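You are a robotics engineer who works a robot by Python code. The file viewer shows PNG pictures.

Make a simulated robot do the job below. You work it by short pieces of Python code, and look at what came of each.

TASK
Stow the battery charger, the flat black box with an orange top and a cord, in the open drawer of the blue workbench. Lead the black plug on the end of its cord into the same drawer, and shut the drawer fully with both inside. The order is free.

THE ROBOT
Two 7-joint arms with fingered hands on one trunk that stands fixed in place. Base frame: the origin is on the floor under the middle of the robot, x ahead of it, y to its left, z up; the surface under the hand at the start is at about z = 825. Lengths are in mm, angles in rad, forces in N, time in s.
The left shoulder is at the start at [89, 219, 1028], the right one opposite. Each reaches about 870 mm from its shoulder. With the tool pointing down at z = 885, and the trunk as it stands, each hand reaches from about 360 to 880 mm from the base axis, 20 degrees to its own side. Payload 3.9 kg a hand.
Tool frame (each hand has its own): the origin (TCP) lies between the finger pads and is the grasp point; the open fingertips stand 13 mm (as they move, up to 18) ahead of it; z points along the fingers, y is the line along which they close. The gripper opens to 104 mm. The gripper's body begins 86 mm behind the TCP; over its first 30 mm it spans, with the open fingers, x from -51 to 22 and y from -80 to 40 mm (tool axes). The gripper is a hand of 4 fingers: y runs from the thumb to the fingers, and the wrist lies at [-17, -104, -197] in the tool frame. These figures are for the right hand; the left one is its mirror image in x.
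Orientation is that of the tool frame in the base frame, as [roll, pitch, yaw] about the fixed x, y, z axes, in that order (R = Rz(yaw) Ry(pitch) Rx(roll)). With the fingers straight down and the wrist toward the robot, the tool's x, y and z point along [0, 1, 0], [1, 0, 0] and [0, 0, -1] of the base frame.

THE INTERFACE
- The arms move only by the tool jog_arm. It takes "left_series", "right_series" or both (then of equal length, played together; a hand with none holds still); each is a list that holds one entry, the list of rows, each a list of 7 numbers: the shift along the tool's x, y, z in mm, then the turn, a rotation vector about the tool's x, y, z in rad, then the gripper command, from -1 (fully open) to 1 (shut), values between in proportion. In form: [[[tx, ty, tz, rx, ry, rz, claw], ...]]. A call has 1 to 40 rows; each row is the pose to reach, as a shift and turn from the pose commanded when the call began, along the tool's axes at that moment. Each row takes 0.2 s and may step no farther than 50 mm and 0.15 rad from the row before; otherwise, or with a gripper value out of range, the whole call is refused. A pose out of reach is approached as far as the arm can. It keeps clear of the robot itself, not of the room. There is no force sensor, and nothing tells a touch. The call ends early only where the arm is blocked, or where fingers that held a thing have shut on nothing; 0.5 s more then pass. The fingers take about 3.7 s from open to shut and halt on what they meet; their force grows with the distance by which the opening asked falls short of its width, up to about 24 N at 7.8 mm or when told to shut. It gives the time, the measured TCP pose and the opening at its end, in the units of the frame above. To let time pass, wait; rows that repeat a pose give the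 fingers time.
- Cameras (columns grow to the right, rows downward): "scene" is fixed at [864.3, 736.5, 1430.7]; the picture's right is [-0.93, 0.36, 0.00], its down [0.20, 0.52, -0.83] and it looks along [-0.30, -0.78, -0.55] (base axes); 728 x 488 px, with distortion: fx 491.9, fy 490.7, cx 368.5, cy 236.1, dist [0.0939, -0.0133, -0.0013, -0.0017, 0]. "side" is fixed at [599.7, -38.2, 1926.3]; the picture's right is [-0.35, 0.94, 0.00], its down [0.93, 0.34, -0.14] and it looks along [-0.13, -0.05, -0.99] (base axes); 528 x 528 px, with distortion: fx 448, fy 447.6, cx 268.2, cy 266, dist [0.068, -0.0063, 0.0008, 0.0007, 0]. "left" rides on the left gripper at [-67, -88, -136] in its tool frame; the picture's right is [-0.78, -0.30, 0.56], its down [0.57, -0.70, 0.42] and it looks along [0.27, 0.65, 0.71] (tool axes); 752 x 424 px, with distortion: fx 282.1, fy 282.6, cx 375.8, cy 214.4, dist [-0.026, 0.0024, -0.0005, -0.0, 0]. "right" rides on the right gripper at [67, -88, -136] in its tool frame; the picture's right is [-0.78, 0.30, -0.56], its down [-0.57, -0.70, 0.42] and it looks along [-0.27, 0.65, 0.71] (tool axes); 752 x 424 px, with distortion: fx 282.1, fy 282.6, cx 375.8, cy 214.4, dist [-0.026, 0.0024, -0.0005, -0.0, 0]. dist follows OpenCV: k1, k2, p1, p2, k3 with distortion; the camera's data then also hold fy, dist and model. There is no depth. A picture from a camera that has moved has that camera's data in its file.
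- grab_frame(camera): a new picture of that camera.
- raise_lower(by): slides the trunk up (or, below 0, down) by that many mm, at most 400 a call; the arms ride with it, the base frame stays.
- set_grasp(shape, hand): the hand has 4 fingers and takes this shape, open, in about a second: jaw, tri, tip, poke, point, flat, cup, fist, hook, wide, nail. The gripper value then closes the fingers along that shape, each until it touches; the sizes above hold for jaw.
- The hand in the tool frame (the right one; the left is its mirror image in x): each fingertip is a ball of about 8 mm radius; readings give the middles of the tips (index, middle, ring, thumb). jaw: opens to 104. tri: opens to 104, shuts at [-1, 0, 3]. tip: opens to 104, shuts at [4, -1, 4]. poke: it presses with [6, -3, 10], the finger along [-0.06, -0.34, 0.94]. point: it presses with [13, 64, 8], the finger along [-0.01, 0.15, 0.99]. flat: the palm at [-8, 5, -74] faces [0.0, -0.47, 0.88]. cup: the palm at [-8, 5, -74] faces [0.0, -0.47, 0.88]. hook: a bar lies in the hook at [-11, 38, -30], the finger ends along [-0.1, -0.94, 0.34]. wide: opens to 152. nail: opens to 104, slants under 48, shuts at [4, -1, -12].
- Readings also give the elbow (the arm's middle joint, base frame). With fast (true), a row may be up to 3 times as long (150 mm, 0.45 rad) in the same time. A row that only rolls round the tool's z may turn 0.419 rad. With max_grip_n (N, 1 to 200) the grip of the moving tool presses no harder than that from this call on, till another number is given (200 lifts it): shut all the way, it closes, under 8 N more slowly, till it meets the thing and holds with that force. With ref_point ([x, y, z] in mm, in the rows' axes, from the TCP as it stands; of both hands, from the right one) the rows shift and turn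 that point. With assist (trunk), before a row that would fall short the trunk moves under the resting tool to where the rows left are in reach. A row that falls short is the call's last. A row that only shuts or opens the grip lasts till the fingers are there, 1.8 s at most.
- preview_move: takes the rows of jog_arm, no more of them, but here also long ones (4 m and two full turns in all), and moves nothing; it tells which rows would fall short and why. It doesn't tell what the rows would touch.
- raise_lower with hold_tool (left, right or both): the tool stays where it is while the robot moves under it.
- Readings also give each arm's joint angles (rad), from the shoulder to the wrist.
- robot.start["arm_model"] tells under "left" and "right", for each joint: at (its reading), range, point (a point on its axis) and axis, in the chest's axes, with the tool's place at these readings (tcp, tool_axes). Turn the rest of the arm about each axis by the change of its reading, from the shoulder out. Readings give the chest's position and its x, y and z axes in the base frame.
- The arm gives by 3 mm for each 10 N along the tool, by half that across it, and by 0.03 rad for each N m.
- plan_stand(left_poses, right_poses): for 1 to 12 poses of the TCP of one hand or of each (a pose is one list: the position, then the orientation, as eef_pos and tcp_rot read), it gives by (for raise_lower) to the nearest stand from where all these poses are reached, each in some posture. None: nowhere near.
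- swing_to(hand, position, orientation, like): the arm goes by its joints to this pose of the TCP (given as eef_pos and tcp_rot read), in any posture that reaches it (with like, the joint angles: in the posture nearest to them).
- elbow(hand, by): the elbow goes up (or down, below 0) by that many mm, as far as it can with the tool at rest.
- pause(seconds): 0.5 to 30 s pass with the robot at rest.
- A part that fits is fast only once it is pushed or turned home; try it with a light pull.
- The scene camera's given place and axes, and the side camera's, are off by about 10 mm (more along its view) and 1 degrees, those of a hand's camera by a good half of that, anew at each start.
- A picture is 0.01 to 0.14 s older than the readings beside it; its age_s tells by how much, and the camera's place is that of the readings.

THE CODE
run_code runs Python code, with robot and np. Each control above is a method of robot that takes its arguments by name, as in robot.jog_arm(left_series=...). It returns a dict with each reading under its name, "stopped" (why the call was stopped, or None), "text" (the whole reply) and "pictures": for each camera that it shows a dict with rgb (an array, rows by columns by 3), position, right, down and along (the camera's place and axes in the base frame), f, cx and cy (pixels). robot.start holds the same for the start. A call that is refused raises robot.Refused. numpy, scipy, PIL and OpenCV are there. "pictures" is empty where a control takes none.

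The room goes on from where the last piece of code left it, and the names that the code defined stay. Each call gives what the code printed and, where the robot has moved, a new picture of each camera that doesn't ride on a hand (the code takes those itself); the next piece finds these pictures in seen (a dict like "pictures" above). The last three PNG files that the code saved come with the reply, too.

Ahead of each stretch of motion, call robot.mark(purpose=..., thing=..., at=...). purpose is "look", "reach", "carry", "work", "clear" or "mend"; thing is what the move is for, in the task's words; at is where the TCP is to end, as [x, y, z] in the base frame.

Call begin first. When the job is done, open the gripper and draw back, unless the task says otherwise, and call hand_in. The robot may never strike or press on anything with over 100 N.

Request:
begin()

```text
The code runs in /workdir/runs/start0.
t: 0.0
left_eef_pos: [515.5, 254.7, 1138.5]
left_tcp_rot: [-3.141, -0.001, 1.571]
left_finger_gap: 103.7
left_shape: jaw
left_fingertips: [[-12.1, 59.6, 2.7], [11.3, 59.3, 3.2], [34.6, 60.4, -0.1], [-0.8, -60.9, 1.1]]
left_joint angles: [1.218, 1.19, -0.225, 1.97, 1.363, -2.011, 0.834]
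left_elbow: [276.0, 440.4, 1055.3]
right_eef_pos: [527.7, -257.3, 1125.3]
right_tcp_rot: [-3.14, 0.0, 1.571]
right_finger_gap: 103.5
right_shape: jaw
right_fingertips: [[11.8, 58.3, 3.6], [-10.4, 59.6, 4.4], [-35.4, 58.8, 0.4], [-0.1, -59.7, 1.5]]
right_joint angles: [1.358, 1.386, -0.468, 1.597, -1.71, 1.78, -2.656]
right_elbow: [237.1, -459.6, 1103.0]
trunk travel left (down, up): [-468.0, 472.0]
chest position: [0.6, 1.0, 1015.1]
chest axes: [[1.0, 0.0, -0.0002], [0.0, 1.0, 0.0], [0.0002, 0.0, 1.0]]
at 0 s; pictures: scene, side
```

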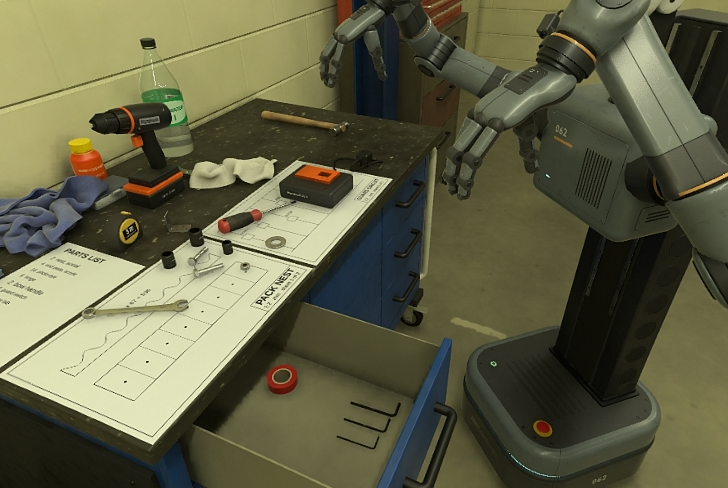

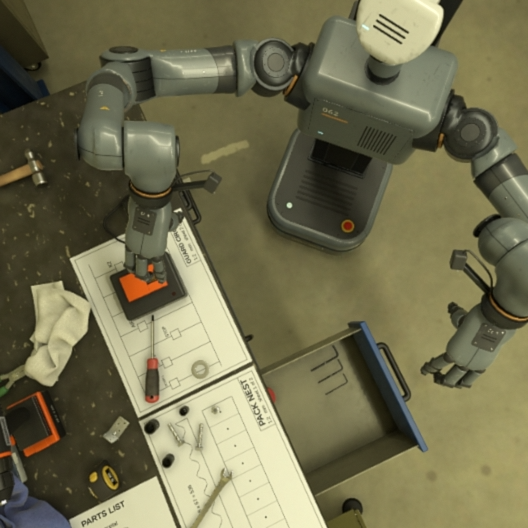

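```python
from PIL import Image
import cv2, json
print(robot.start.keys())
for k,v in robot.start.items():
    if k not in('pictures','text'): print(k, v)
P={}
for c in ['scene','side','left','right']:
    r=robot.grab_frame(camera=c)
    P[c]=r['pictures'][c]
    print(c,{k:v for k,v in P[c].items() if k!='rgb'})
def save(p,name,s=2,box=None):
    im=Image.fromarray(np.asarray(p['rgb']).astype('uint8'))
    if box: im=im.crop(box)
    im=im.resize((int(im.width*s),int(im.height*s)),Image.LANCZOS); im.save(name)
save(P['left'],'l.png'); save(P['right'],'r.png'); save(P['scene'],'s.png',6,(260,130,440,230))
```

```text
dict_keys(['stopped', 'text', 't', 'left_eef_pos', 'left_tcp_rot', 'left_finger_gap', 'left_shape', 'left_fingertips', 'left_joint angles', 'left_elbow', 'right_eef_pos', 'right_tcp_rot', 'right_finger_gap', 'right_shape', 'right_fingertips', 'right_joint angles', 'right_elbow', 'trunk travel left (down, up)', 'chest position', 'chest axes', 'pictures', 'arm_model'])
stopped None
t 0.0
left_eef_pos [515.5, 254.7, 1138.5]
left_tcp_rot [-3.141, -0.001, 1.571]
left_finger_gap 103.7
left_shape jaw
left_fingertips [[-12.1, 59.6, 2.7], [11.3, 59.3, 3.2], [34.6, 60.4, -0.1], [-0.8, -60.9, 1.1]]
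left_joint angles [1.218, 1.19, -0.225, 1.97, 1.363, -2.011, 0.834]
left_elbow [276.0, 440.4, 1055.3]
right_eef_pos [527.7, -257.3, 1125.3]
right_tcp_rot [-3.14, 0.0, 1.571]
right_finger_gap 103.5
right_shape jaw
right_fingertips [[11.8, 58.3, 3.6], [-10.4, 59.6, 4.4], [-35.4, 58.8, 0.4], [-0.1, -59.7, 1.5]]
right_joint angles [1.358, 1.386, -0.468, 1.597, -1.71, 1.78, -2.656]
right_elbow [237.1, -459.6, 1103.0]
trunk travel left (down, up) [-468.0, 472.0]
chest position [0.6, 1.0, 1015.1]
chest axes [[1.0, 0.0, -0.0002], [0.0, 1.0, 0.0], [0.0002, 0.0, 1.0]]
arm_model {'left': {'at': [1.21772, 1.19014, -0.2248, 1.97117, 1.36258, -2.0101, 0.83444], 'range': [[-1.15192, 2.96706], [-0.40143, 2.56563], [-2.56563, 2.56563], [0.03491, 2.51327], [-2.86234, 2.86234], [-2.00713, 2.00713], [-3.00197, 3.00197]], 'point': [[69.8, 153.6, 0.1], [89.1, 219.1, 12.9], [140.3, 289.1, 14.8], [274.7, 440.9, 42.3], [321.8, 385.4, 128.9], [411.5, 271.4, 319.8], [444.6, 271.4, 275.9]], 'axis': [[0.0001, -0.9553, -0.2955], [0.3457, -0.2773, 0.8964], [-0.5904, -0.8068, -0.0218], [0.6339, -0.4468, -0.6313], [-0.2299, 0.6705, -0.7054], [-0.5915, -0.6719, -0.4458], [-0.6017, -0.0003, 0.7987]], 'slides': [False, False, False, False, False, False, False], 'tcp': [515.9, 254.6, 123.2], 'tool_axes': [[-0.0004, 1.0, 0.0], [1.0, 0.0004, -0.0001], [-0.0001, 0.0, -1.0]]}, 'right': {'at': [1.35856, 1.38527, -0.46688, 1.59715, -1.70972, 1.78093, -2.65587], 'range': [[-1.15192, 2.96706], [-0.40143, 2.56563], [-2.56563, 2.56563], [0.03491, 2.51327], [-2.86234, 2.86234], [-2.00713, 2.00713], [-3.00197, 3.00197]], 'point': [[69.8, -153.5, 0.1], [89.9, -218.2, 15.6], [129.5, -294.1, 30.1], [239.0, -458.0, 84.6], [314.7, -433.9, 165.1], [422.7, -273.6, 307.1], [455.8, -273.6, 263.1]], 'axis': [[-0.0001, -0.9553, 0.2955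], [-0.2105, -0.2889, -0.9339], [0.4562, -0.874, 0.1675], [-0.6773, -0.2189, 0.7024], [0.5649, 0.4568, 0.6872], [-0.3729, 0.8842, -0.2812], [0.602, 0.0, -0.7985]], 'slides': [False, False, False, False, False, False, False], 'tcp': [527.1, -256.8, 110.5], 'tool_axes': [[-0.0001, 1.0, -0.0001], [1.0, 0.0001, 0.0002], [0.0002, -0.0001, -1.0]]}}
scene {'position': array([ 864.3,  736.5, 1430.7]), 'right': array([-0.9347,  0.3553,  0.    ]), 'down': array([ 0.1958,  0.5152, -0.8344]), 'along': array([-0.2965, -0.78  , -0.5511]), 'f': 491.9, 'cx': 368.5, 'cy': 236.1, 'fy': 490.7, 'dist': array([ 0.0939, -0.0133, -0.0013, -0.0017,  0.    ]), 'model': 'radial', 'age_s': 0.117}
side {'position': array([ 599.7,  -38.2, 1926.3]), 'right': array([-0.3473,  0.9378,  0.    ]), 'down': array([ 0.9283,  0.3438, -0.1417]), 'along': array([-0.1329, -0.0492, -0.9899]), 'f': 448.0, 'cx': 268.2, 'cy': 266.0, 'fy': 447.6, 'dist': array([ 0.068 , -0.0063,  0.0008,  0.0007,  0.    ]), 'model': 'radial', 'age_s': 0.101}
left {'position': array([ 427.2,  187.9, 1274.6]), 'right': array([-0.2958, -0.776 , -0.557 ]), 'down': array([-0.7019,  0.5721, -0.4242]), 'along': array([ 0.6479,  0.2654, -0.714 ]), 'f': 282.1, 'cx': 375.8, 'cy': 214.4, 'fy': 282.6, 'dist': array([-0.026 ,  0.0024, -0.0005, -0.    ,  0.    ]), 'model': 'radial', 'age_s': 0.033}
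right {'position': array([ 438.6, -189.9, 1263.3]), 'right': array([ 0.2963, -0.775 ,  0.558 ]), 'down': array([-0.7012, -0.5733, -0.4238]), 'along': array([ 0.6484, -0.2658, -0.7134]), 'f': 282.1, 'cx': 375.8, 'cy': 214.4, 'fy': 282.6, 'dist': array([-0.026 ,  0.0024, -0.0005, -0.    ,  0.    ]), 'model': 'radial', 'age_s': 0.045}
at 0 s; pictures: l.png, r.png, s.png
```

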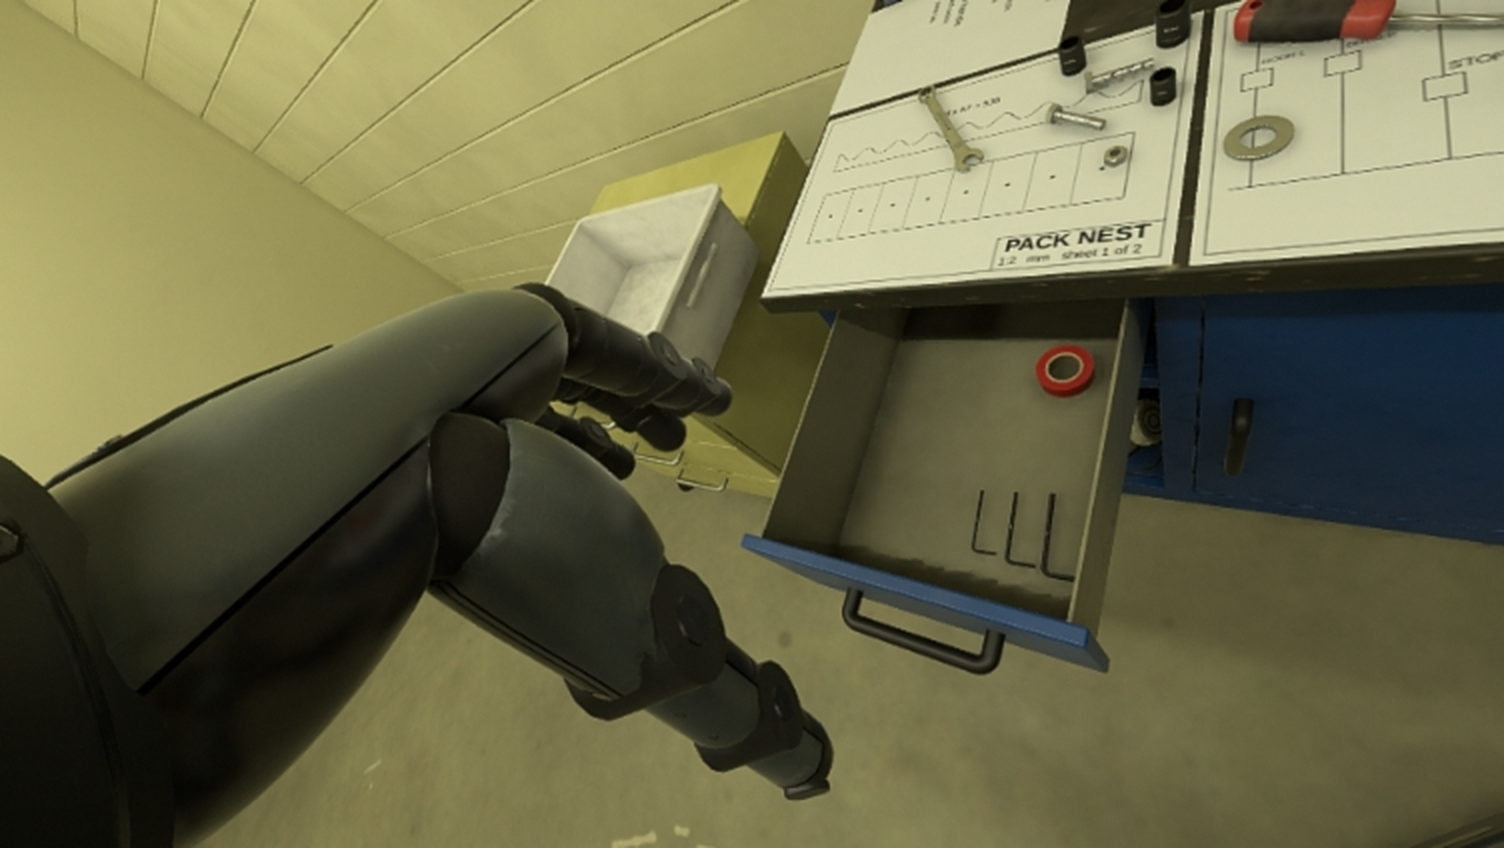

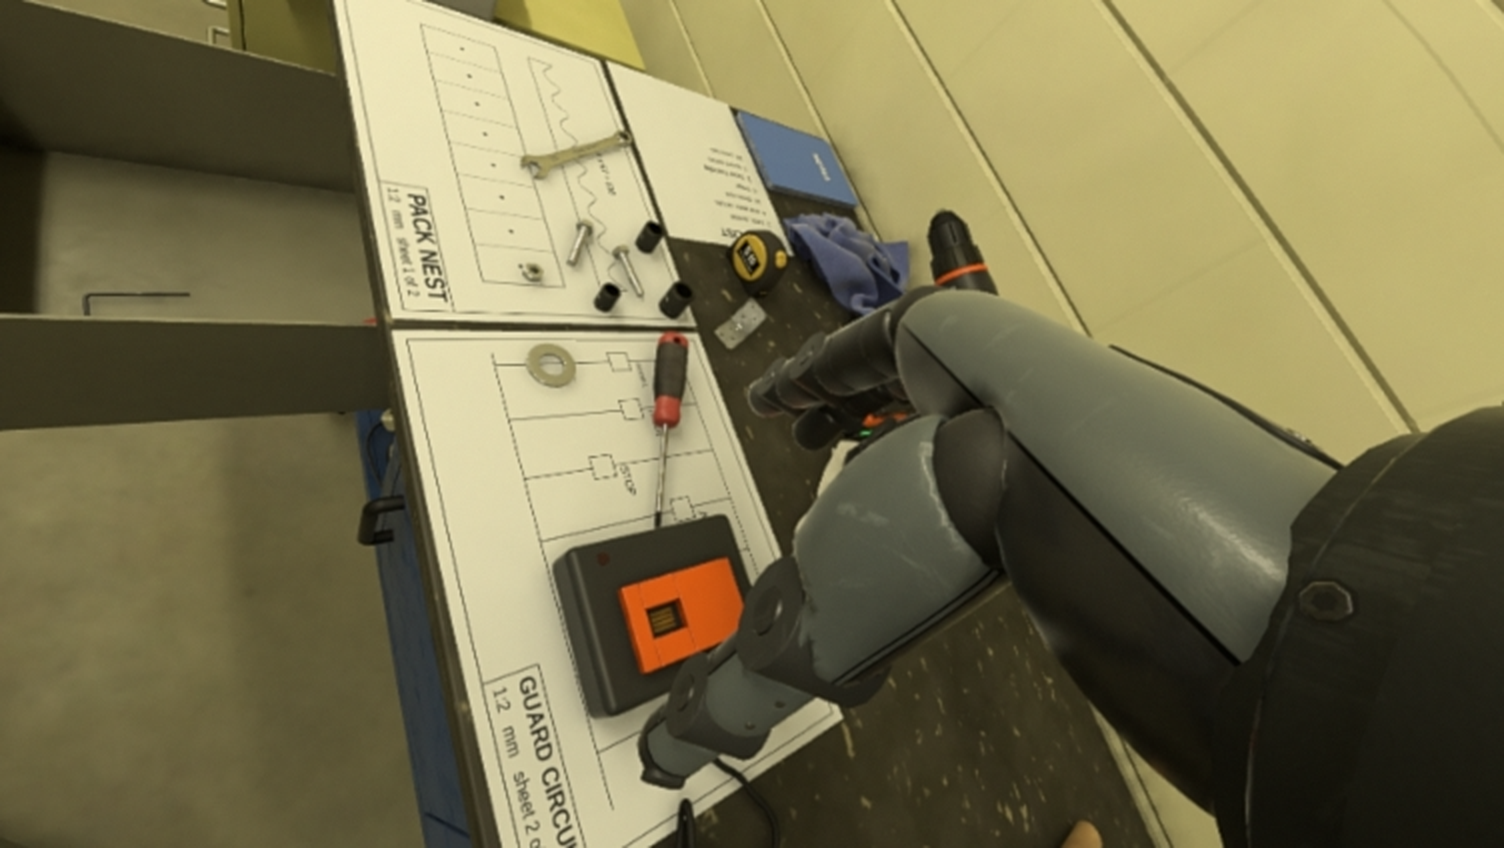

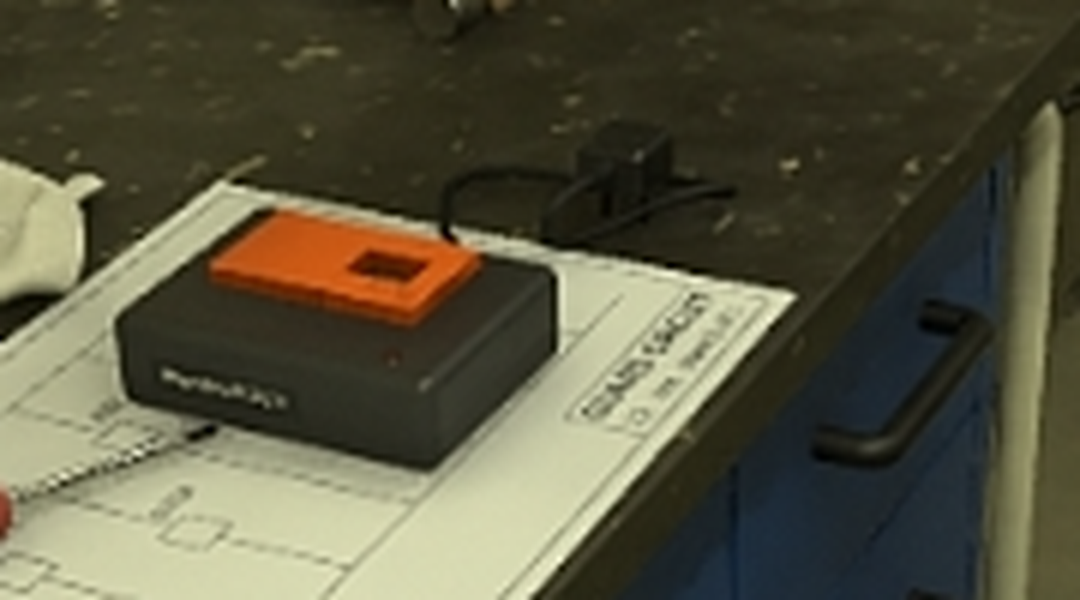

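```python
from PIL import ImageDraw
from scipy.spatial.transform import Rotation as Rot
def K_(p): return np.array([[p['f'],0,p['cx']],[0,p.get('fy',p['f']),p['cy']],[0,0,1.]])
def Rm(p): return np.array([p['right'],p['down'],p['along']],float)
def ray(p,uv):
    n=cv2.undistortPoints(np.array([[uv]],float),K_(p),np.array(p['dist'],float))[0,0]
    d=Rm(p).T@np.array([n[0],n[1],1]); return np.array(p['position'],float),d/np.linalg.norm(d)
def onz(p,uv,z):
    o,d=ray(p,uv); return o+d*(z-o[2])/d[2]
def proj(p,X):
    X=np.atleast_2d(np.array(X,float)); c=(X-p['position'])@Rm(p).T
    return cv2.projectPoints(c,np.zeros(3),np.zeros(3),K_(p),np.array(p['dist'],float))[0][:,0]
def tri(obs):
    A=np.zeros((3,3));b=np.zeros(3);rs=[ray(p,uv) for p,uv in obs]
    for o,d in rs:
        M=np.eye(3)-np.outer(d,d);A+=M;b+=M@o
    X=np.linalg.solve(A,b)
    return X,[round(float(np.linalg.norm(np.cross(X-o,d))),1) for o,d in rs]
def zoom(p,name,box,s=6,gamma=1.0,step=10,pts=None):
    a=np.asarray(p['rgb']).astype(float)/255
    a=(a**gamma*255).clip(0,255).astype('uint8')
    im=Image.fromarray(a).crop(box); im=im.resize((int(im.width*s),int(im.height*s)),Image.BICUBIC)
    d=ImageDraw.Draw(im)
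    for x in range((box[0]//step+1)*step,box[2],step):
        X=(x+.5-box[0])*s; d.line([X,0,X,8],fill=(0,255,255)); d.text((X-8,9),str(x),fill=(0,255,255))
    for y in range((box[1]//step+1)*step,box[3],step):
        Y=(y+.5-box[1])*s; d.line([0,Y,8,Y],fill=(0,255,255)); d.text((10,Y-5),str(y),fill=(0,255,255))
    if pts is not None:
        for u,v in pts:
            X=(u+.5-box[0])*s;Y=(v+.5-box[1])*s; d.ellipse([X-3,Y-3,X+3,Y+3],outline=(255,0,255))
    im.save(name)
def avg(c,n=6):
    ps=[robot.grab_frame(camera=c)['pictures'][c] for i in range(n)]
    q=dict(ps[-1]); q['rgb']=np.mean([np.asarray(p['rgb'],float) for p in ps],0); return q
P0={c:avg(c) for c in P}
zoom(P0['scene'],'a.png',(320,135,400,185),16,0.55)
zoom(P0['side'],'b.png',(60,170,220,340),7,0.7)
zoom(P0['right'],'c.png',(250,240,450,424),6,0.7)
```

```text
at 0 s; pictures: a.png, b.png, c.png
```

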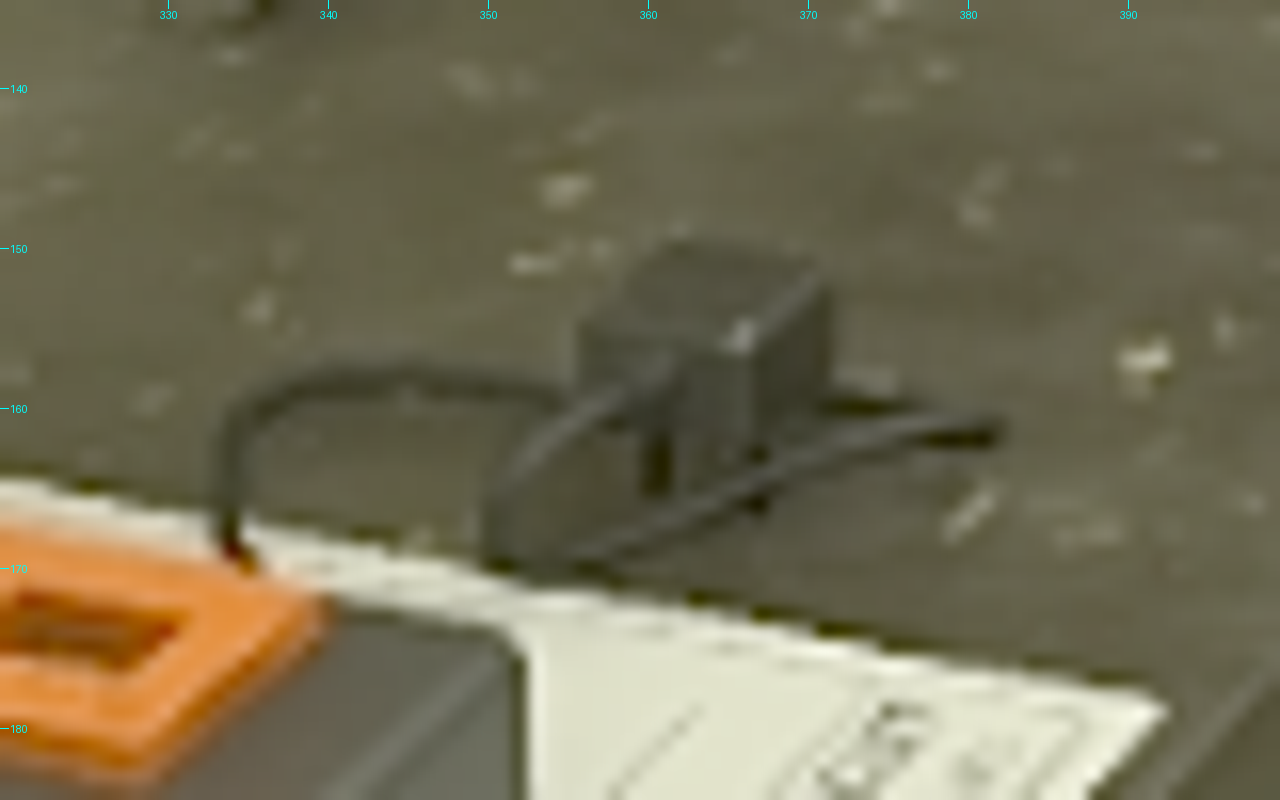

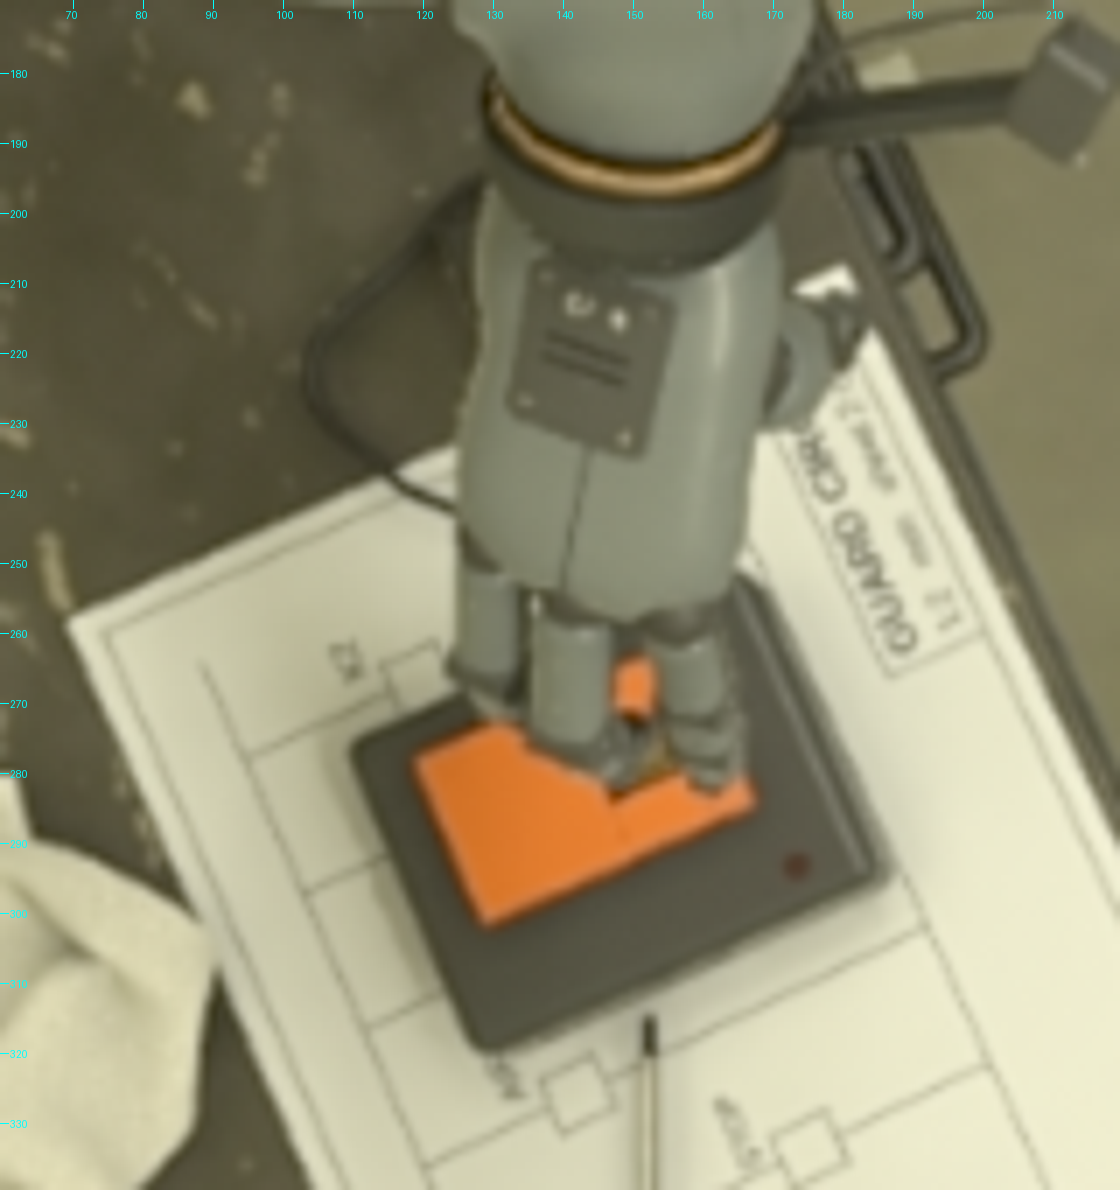

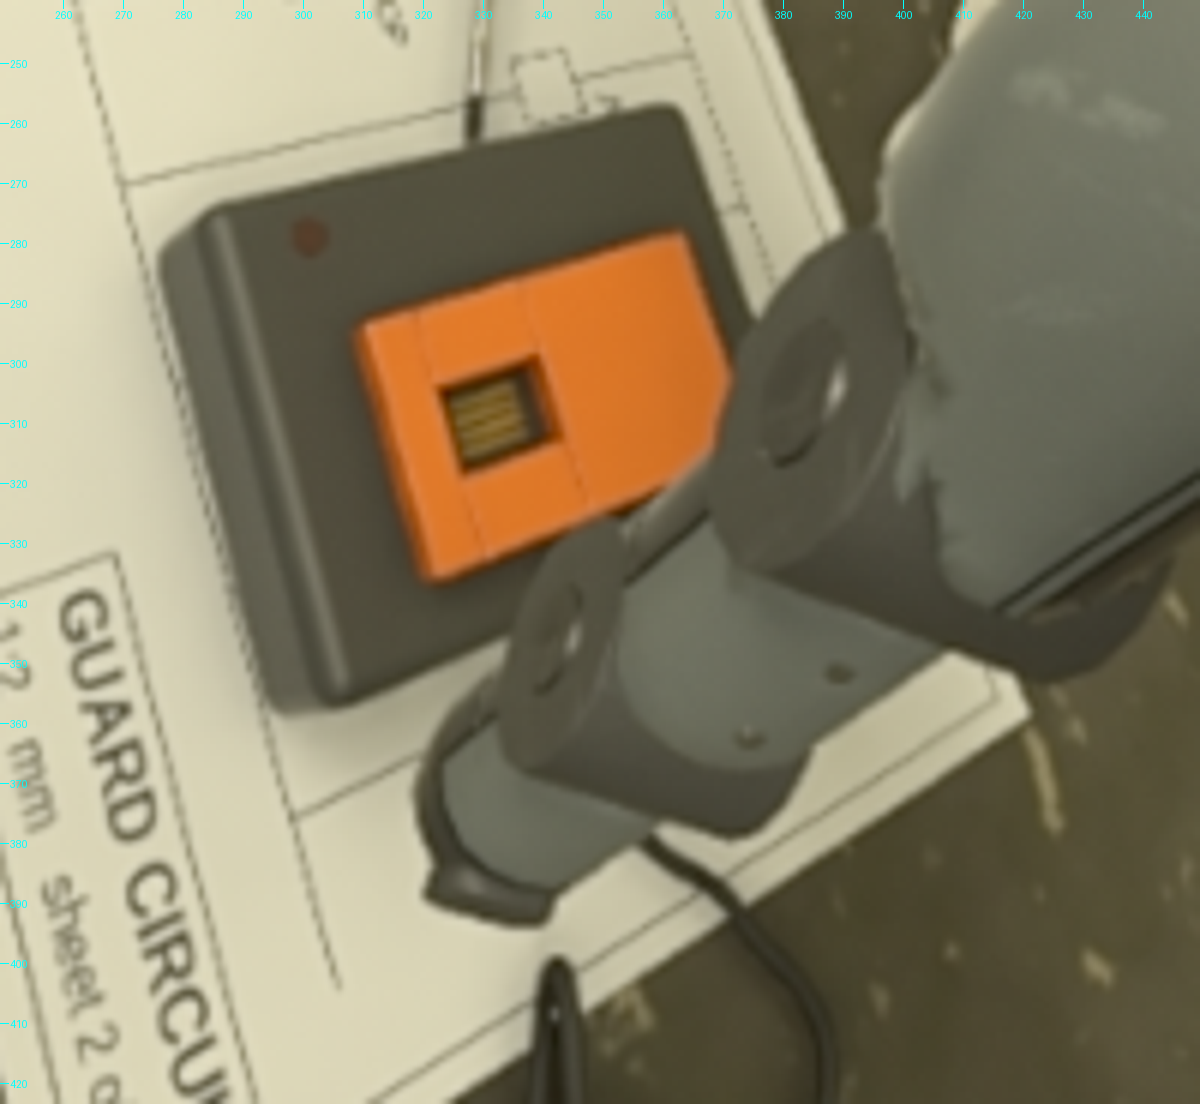

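```python
zoom(P0['scene'],'a.png',(180,140,400,310),6,0.8)
zoom(P0['scene'],'b.png',(140,280,480,488),4,0.7,step=20)
zoom(P0['side'],'c.png',(120,300,440,528),4.5,0.7,step=20)
```

```text
at 0 s; pictures: a.png, b.png, c.png
```

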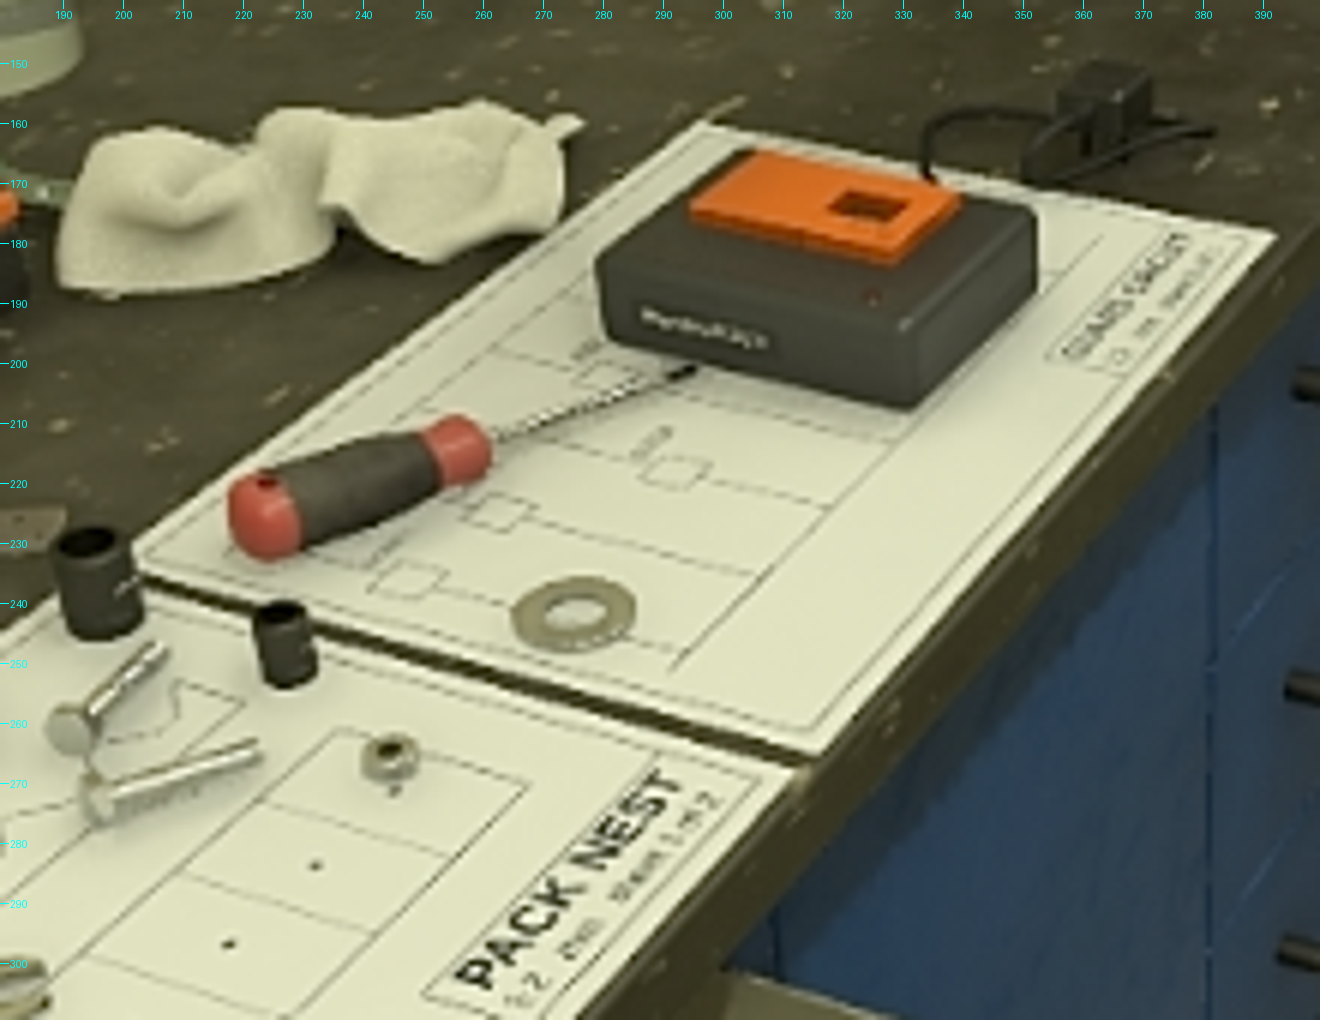

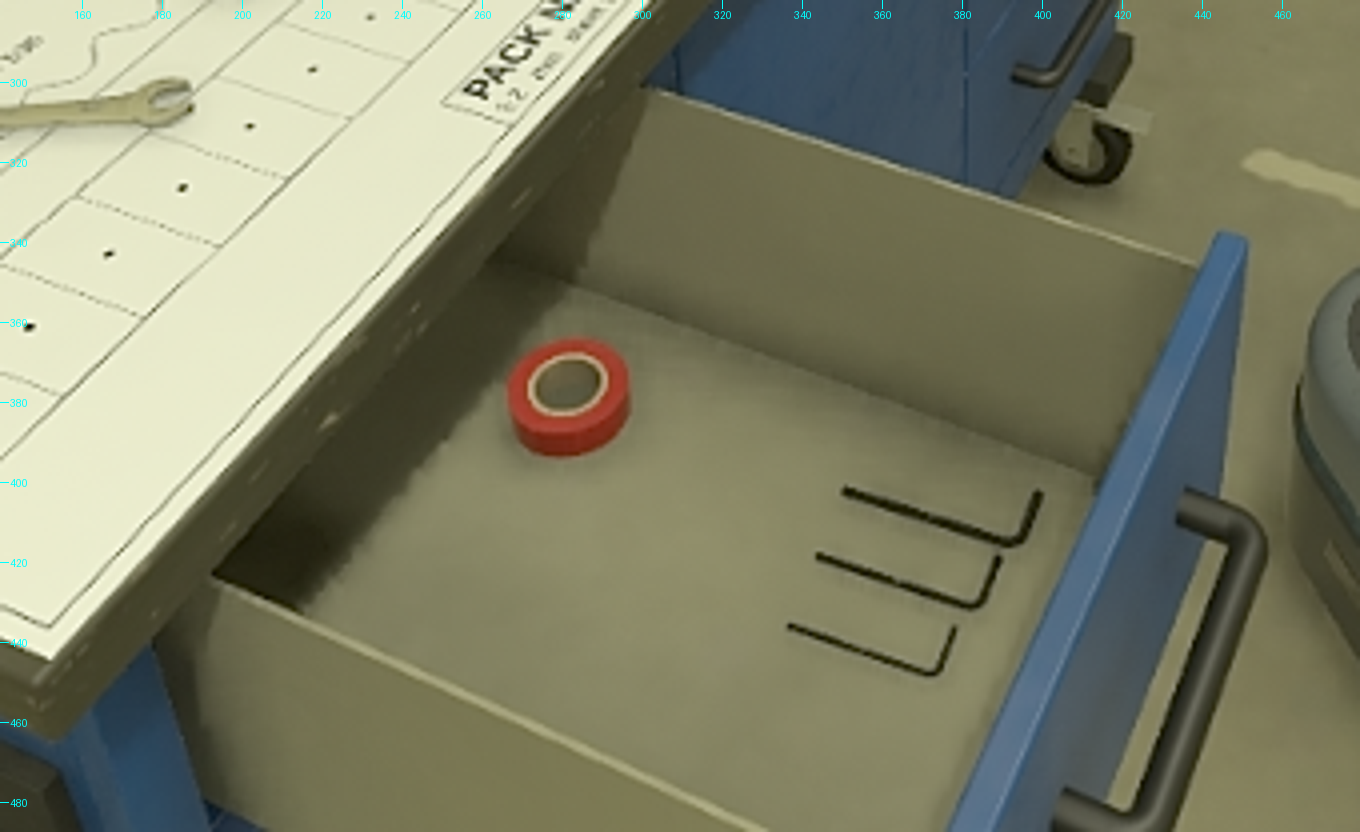

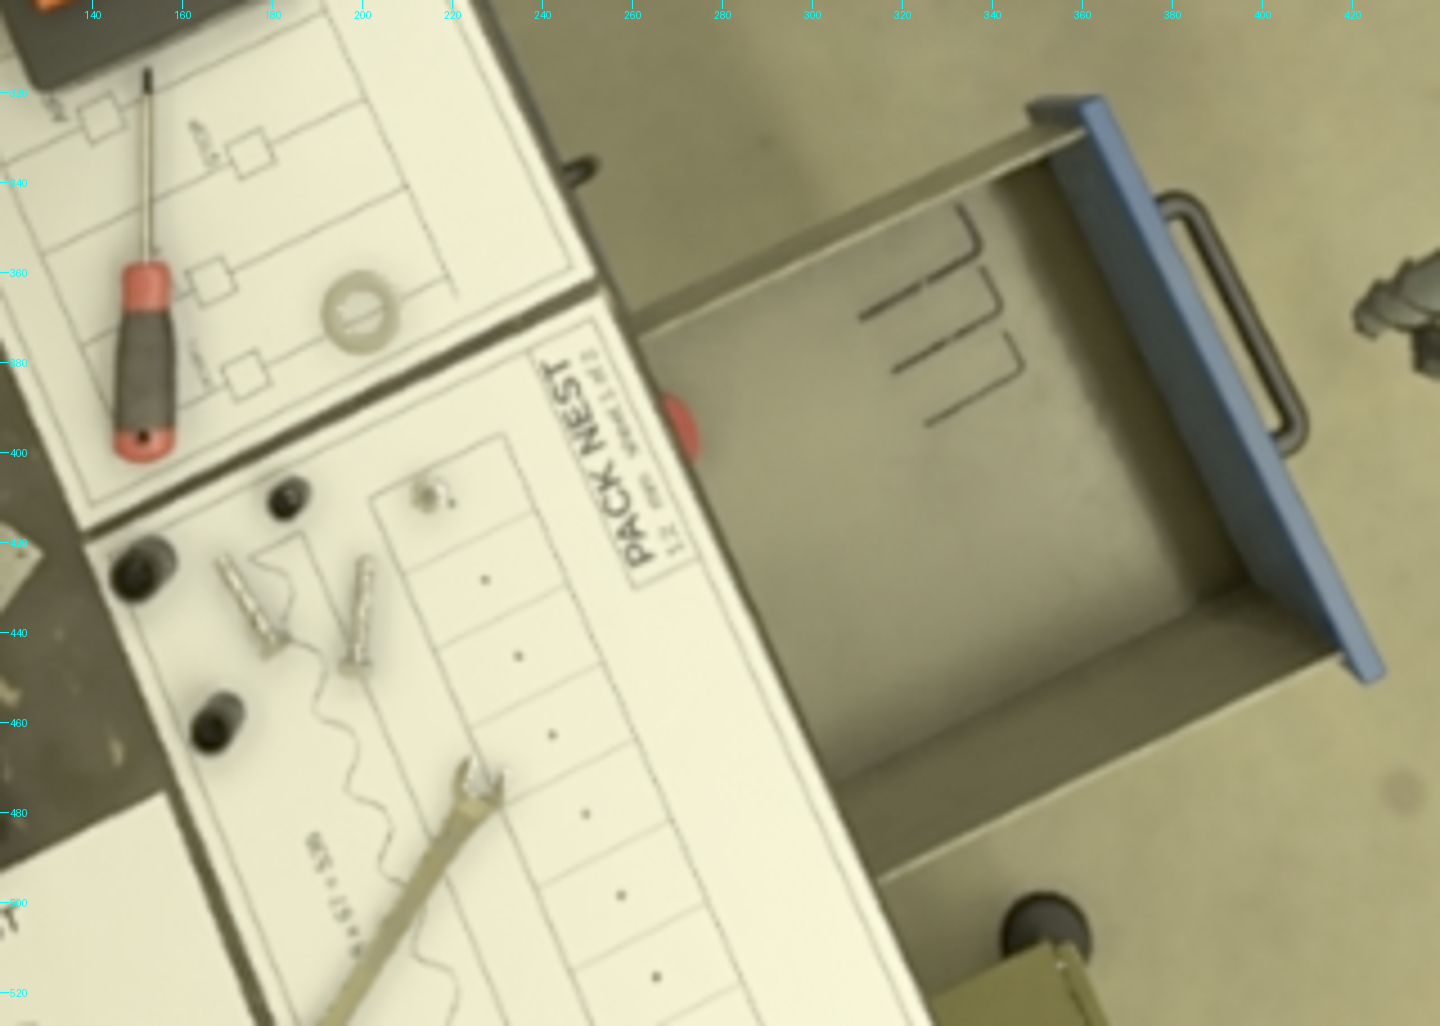

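```python
zoom(P0['left'],'a.png',(360,130,640,350),5,0.7,step=20)
zoom(P0['left'],'b.png',(480,0,752,170),5,0.8,step=20)
zoom(P0['right'],'c.png',(160,60,400,260),6,0.8,step=20)
```

```text
at 0 s; pictures: a.png, b.png, c.png
```

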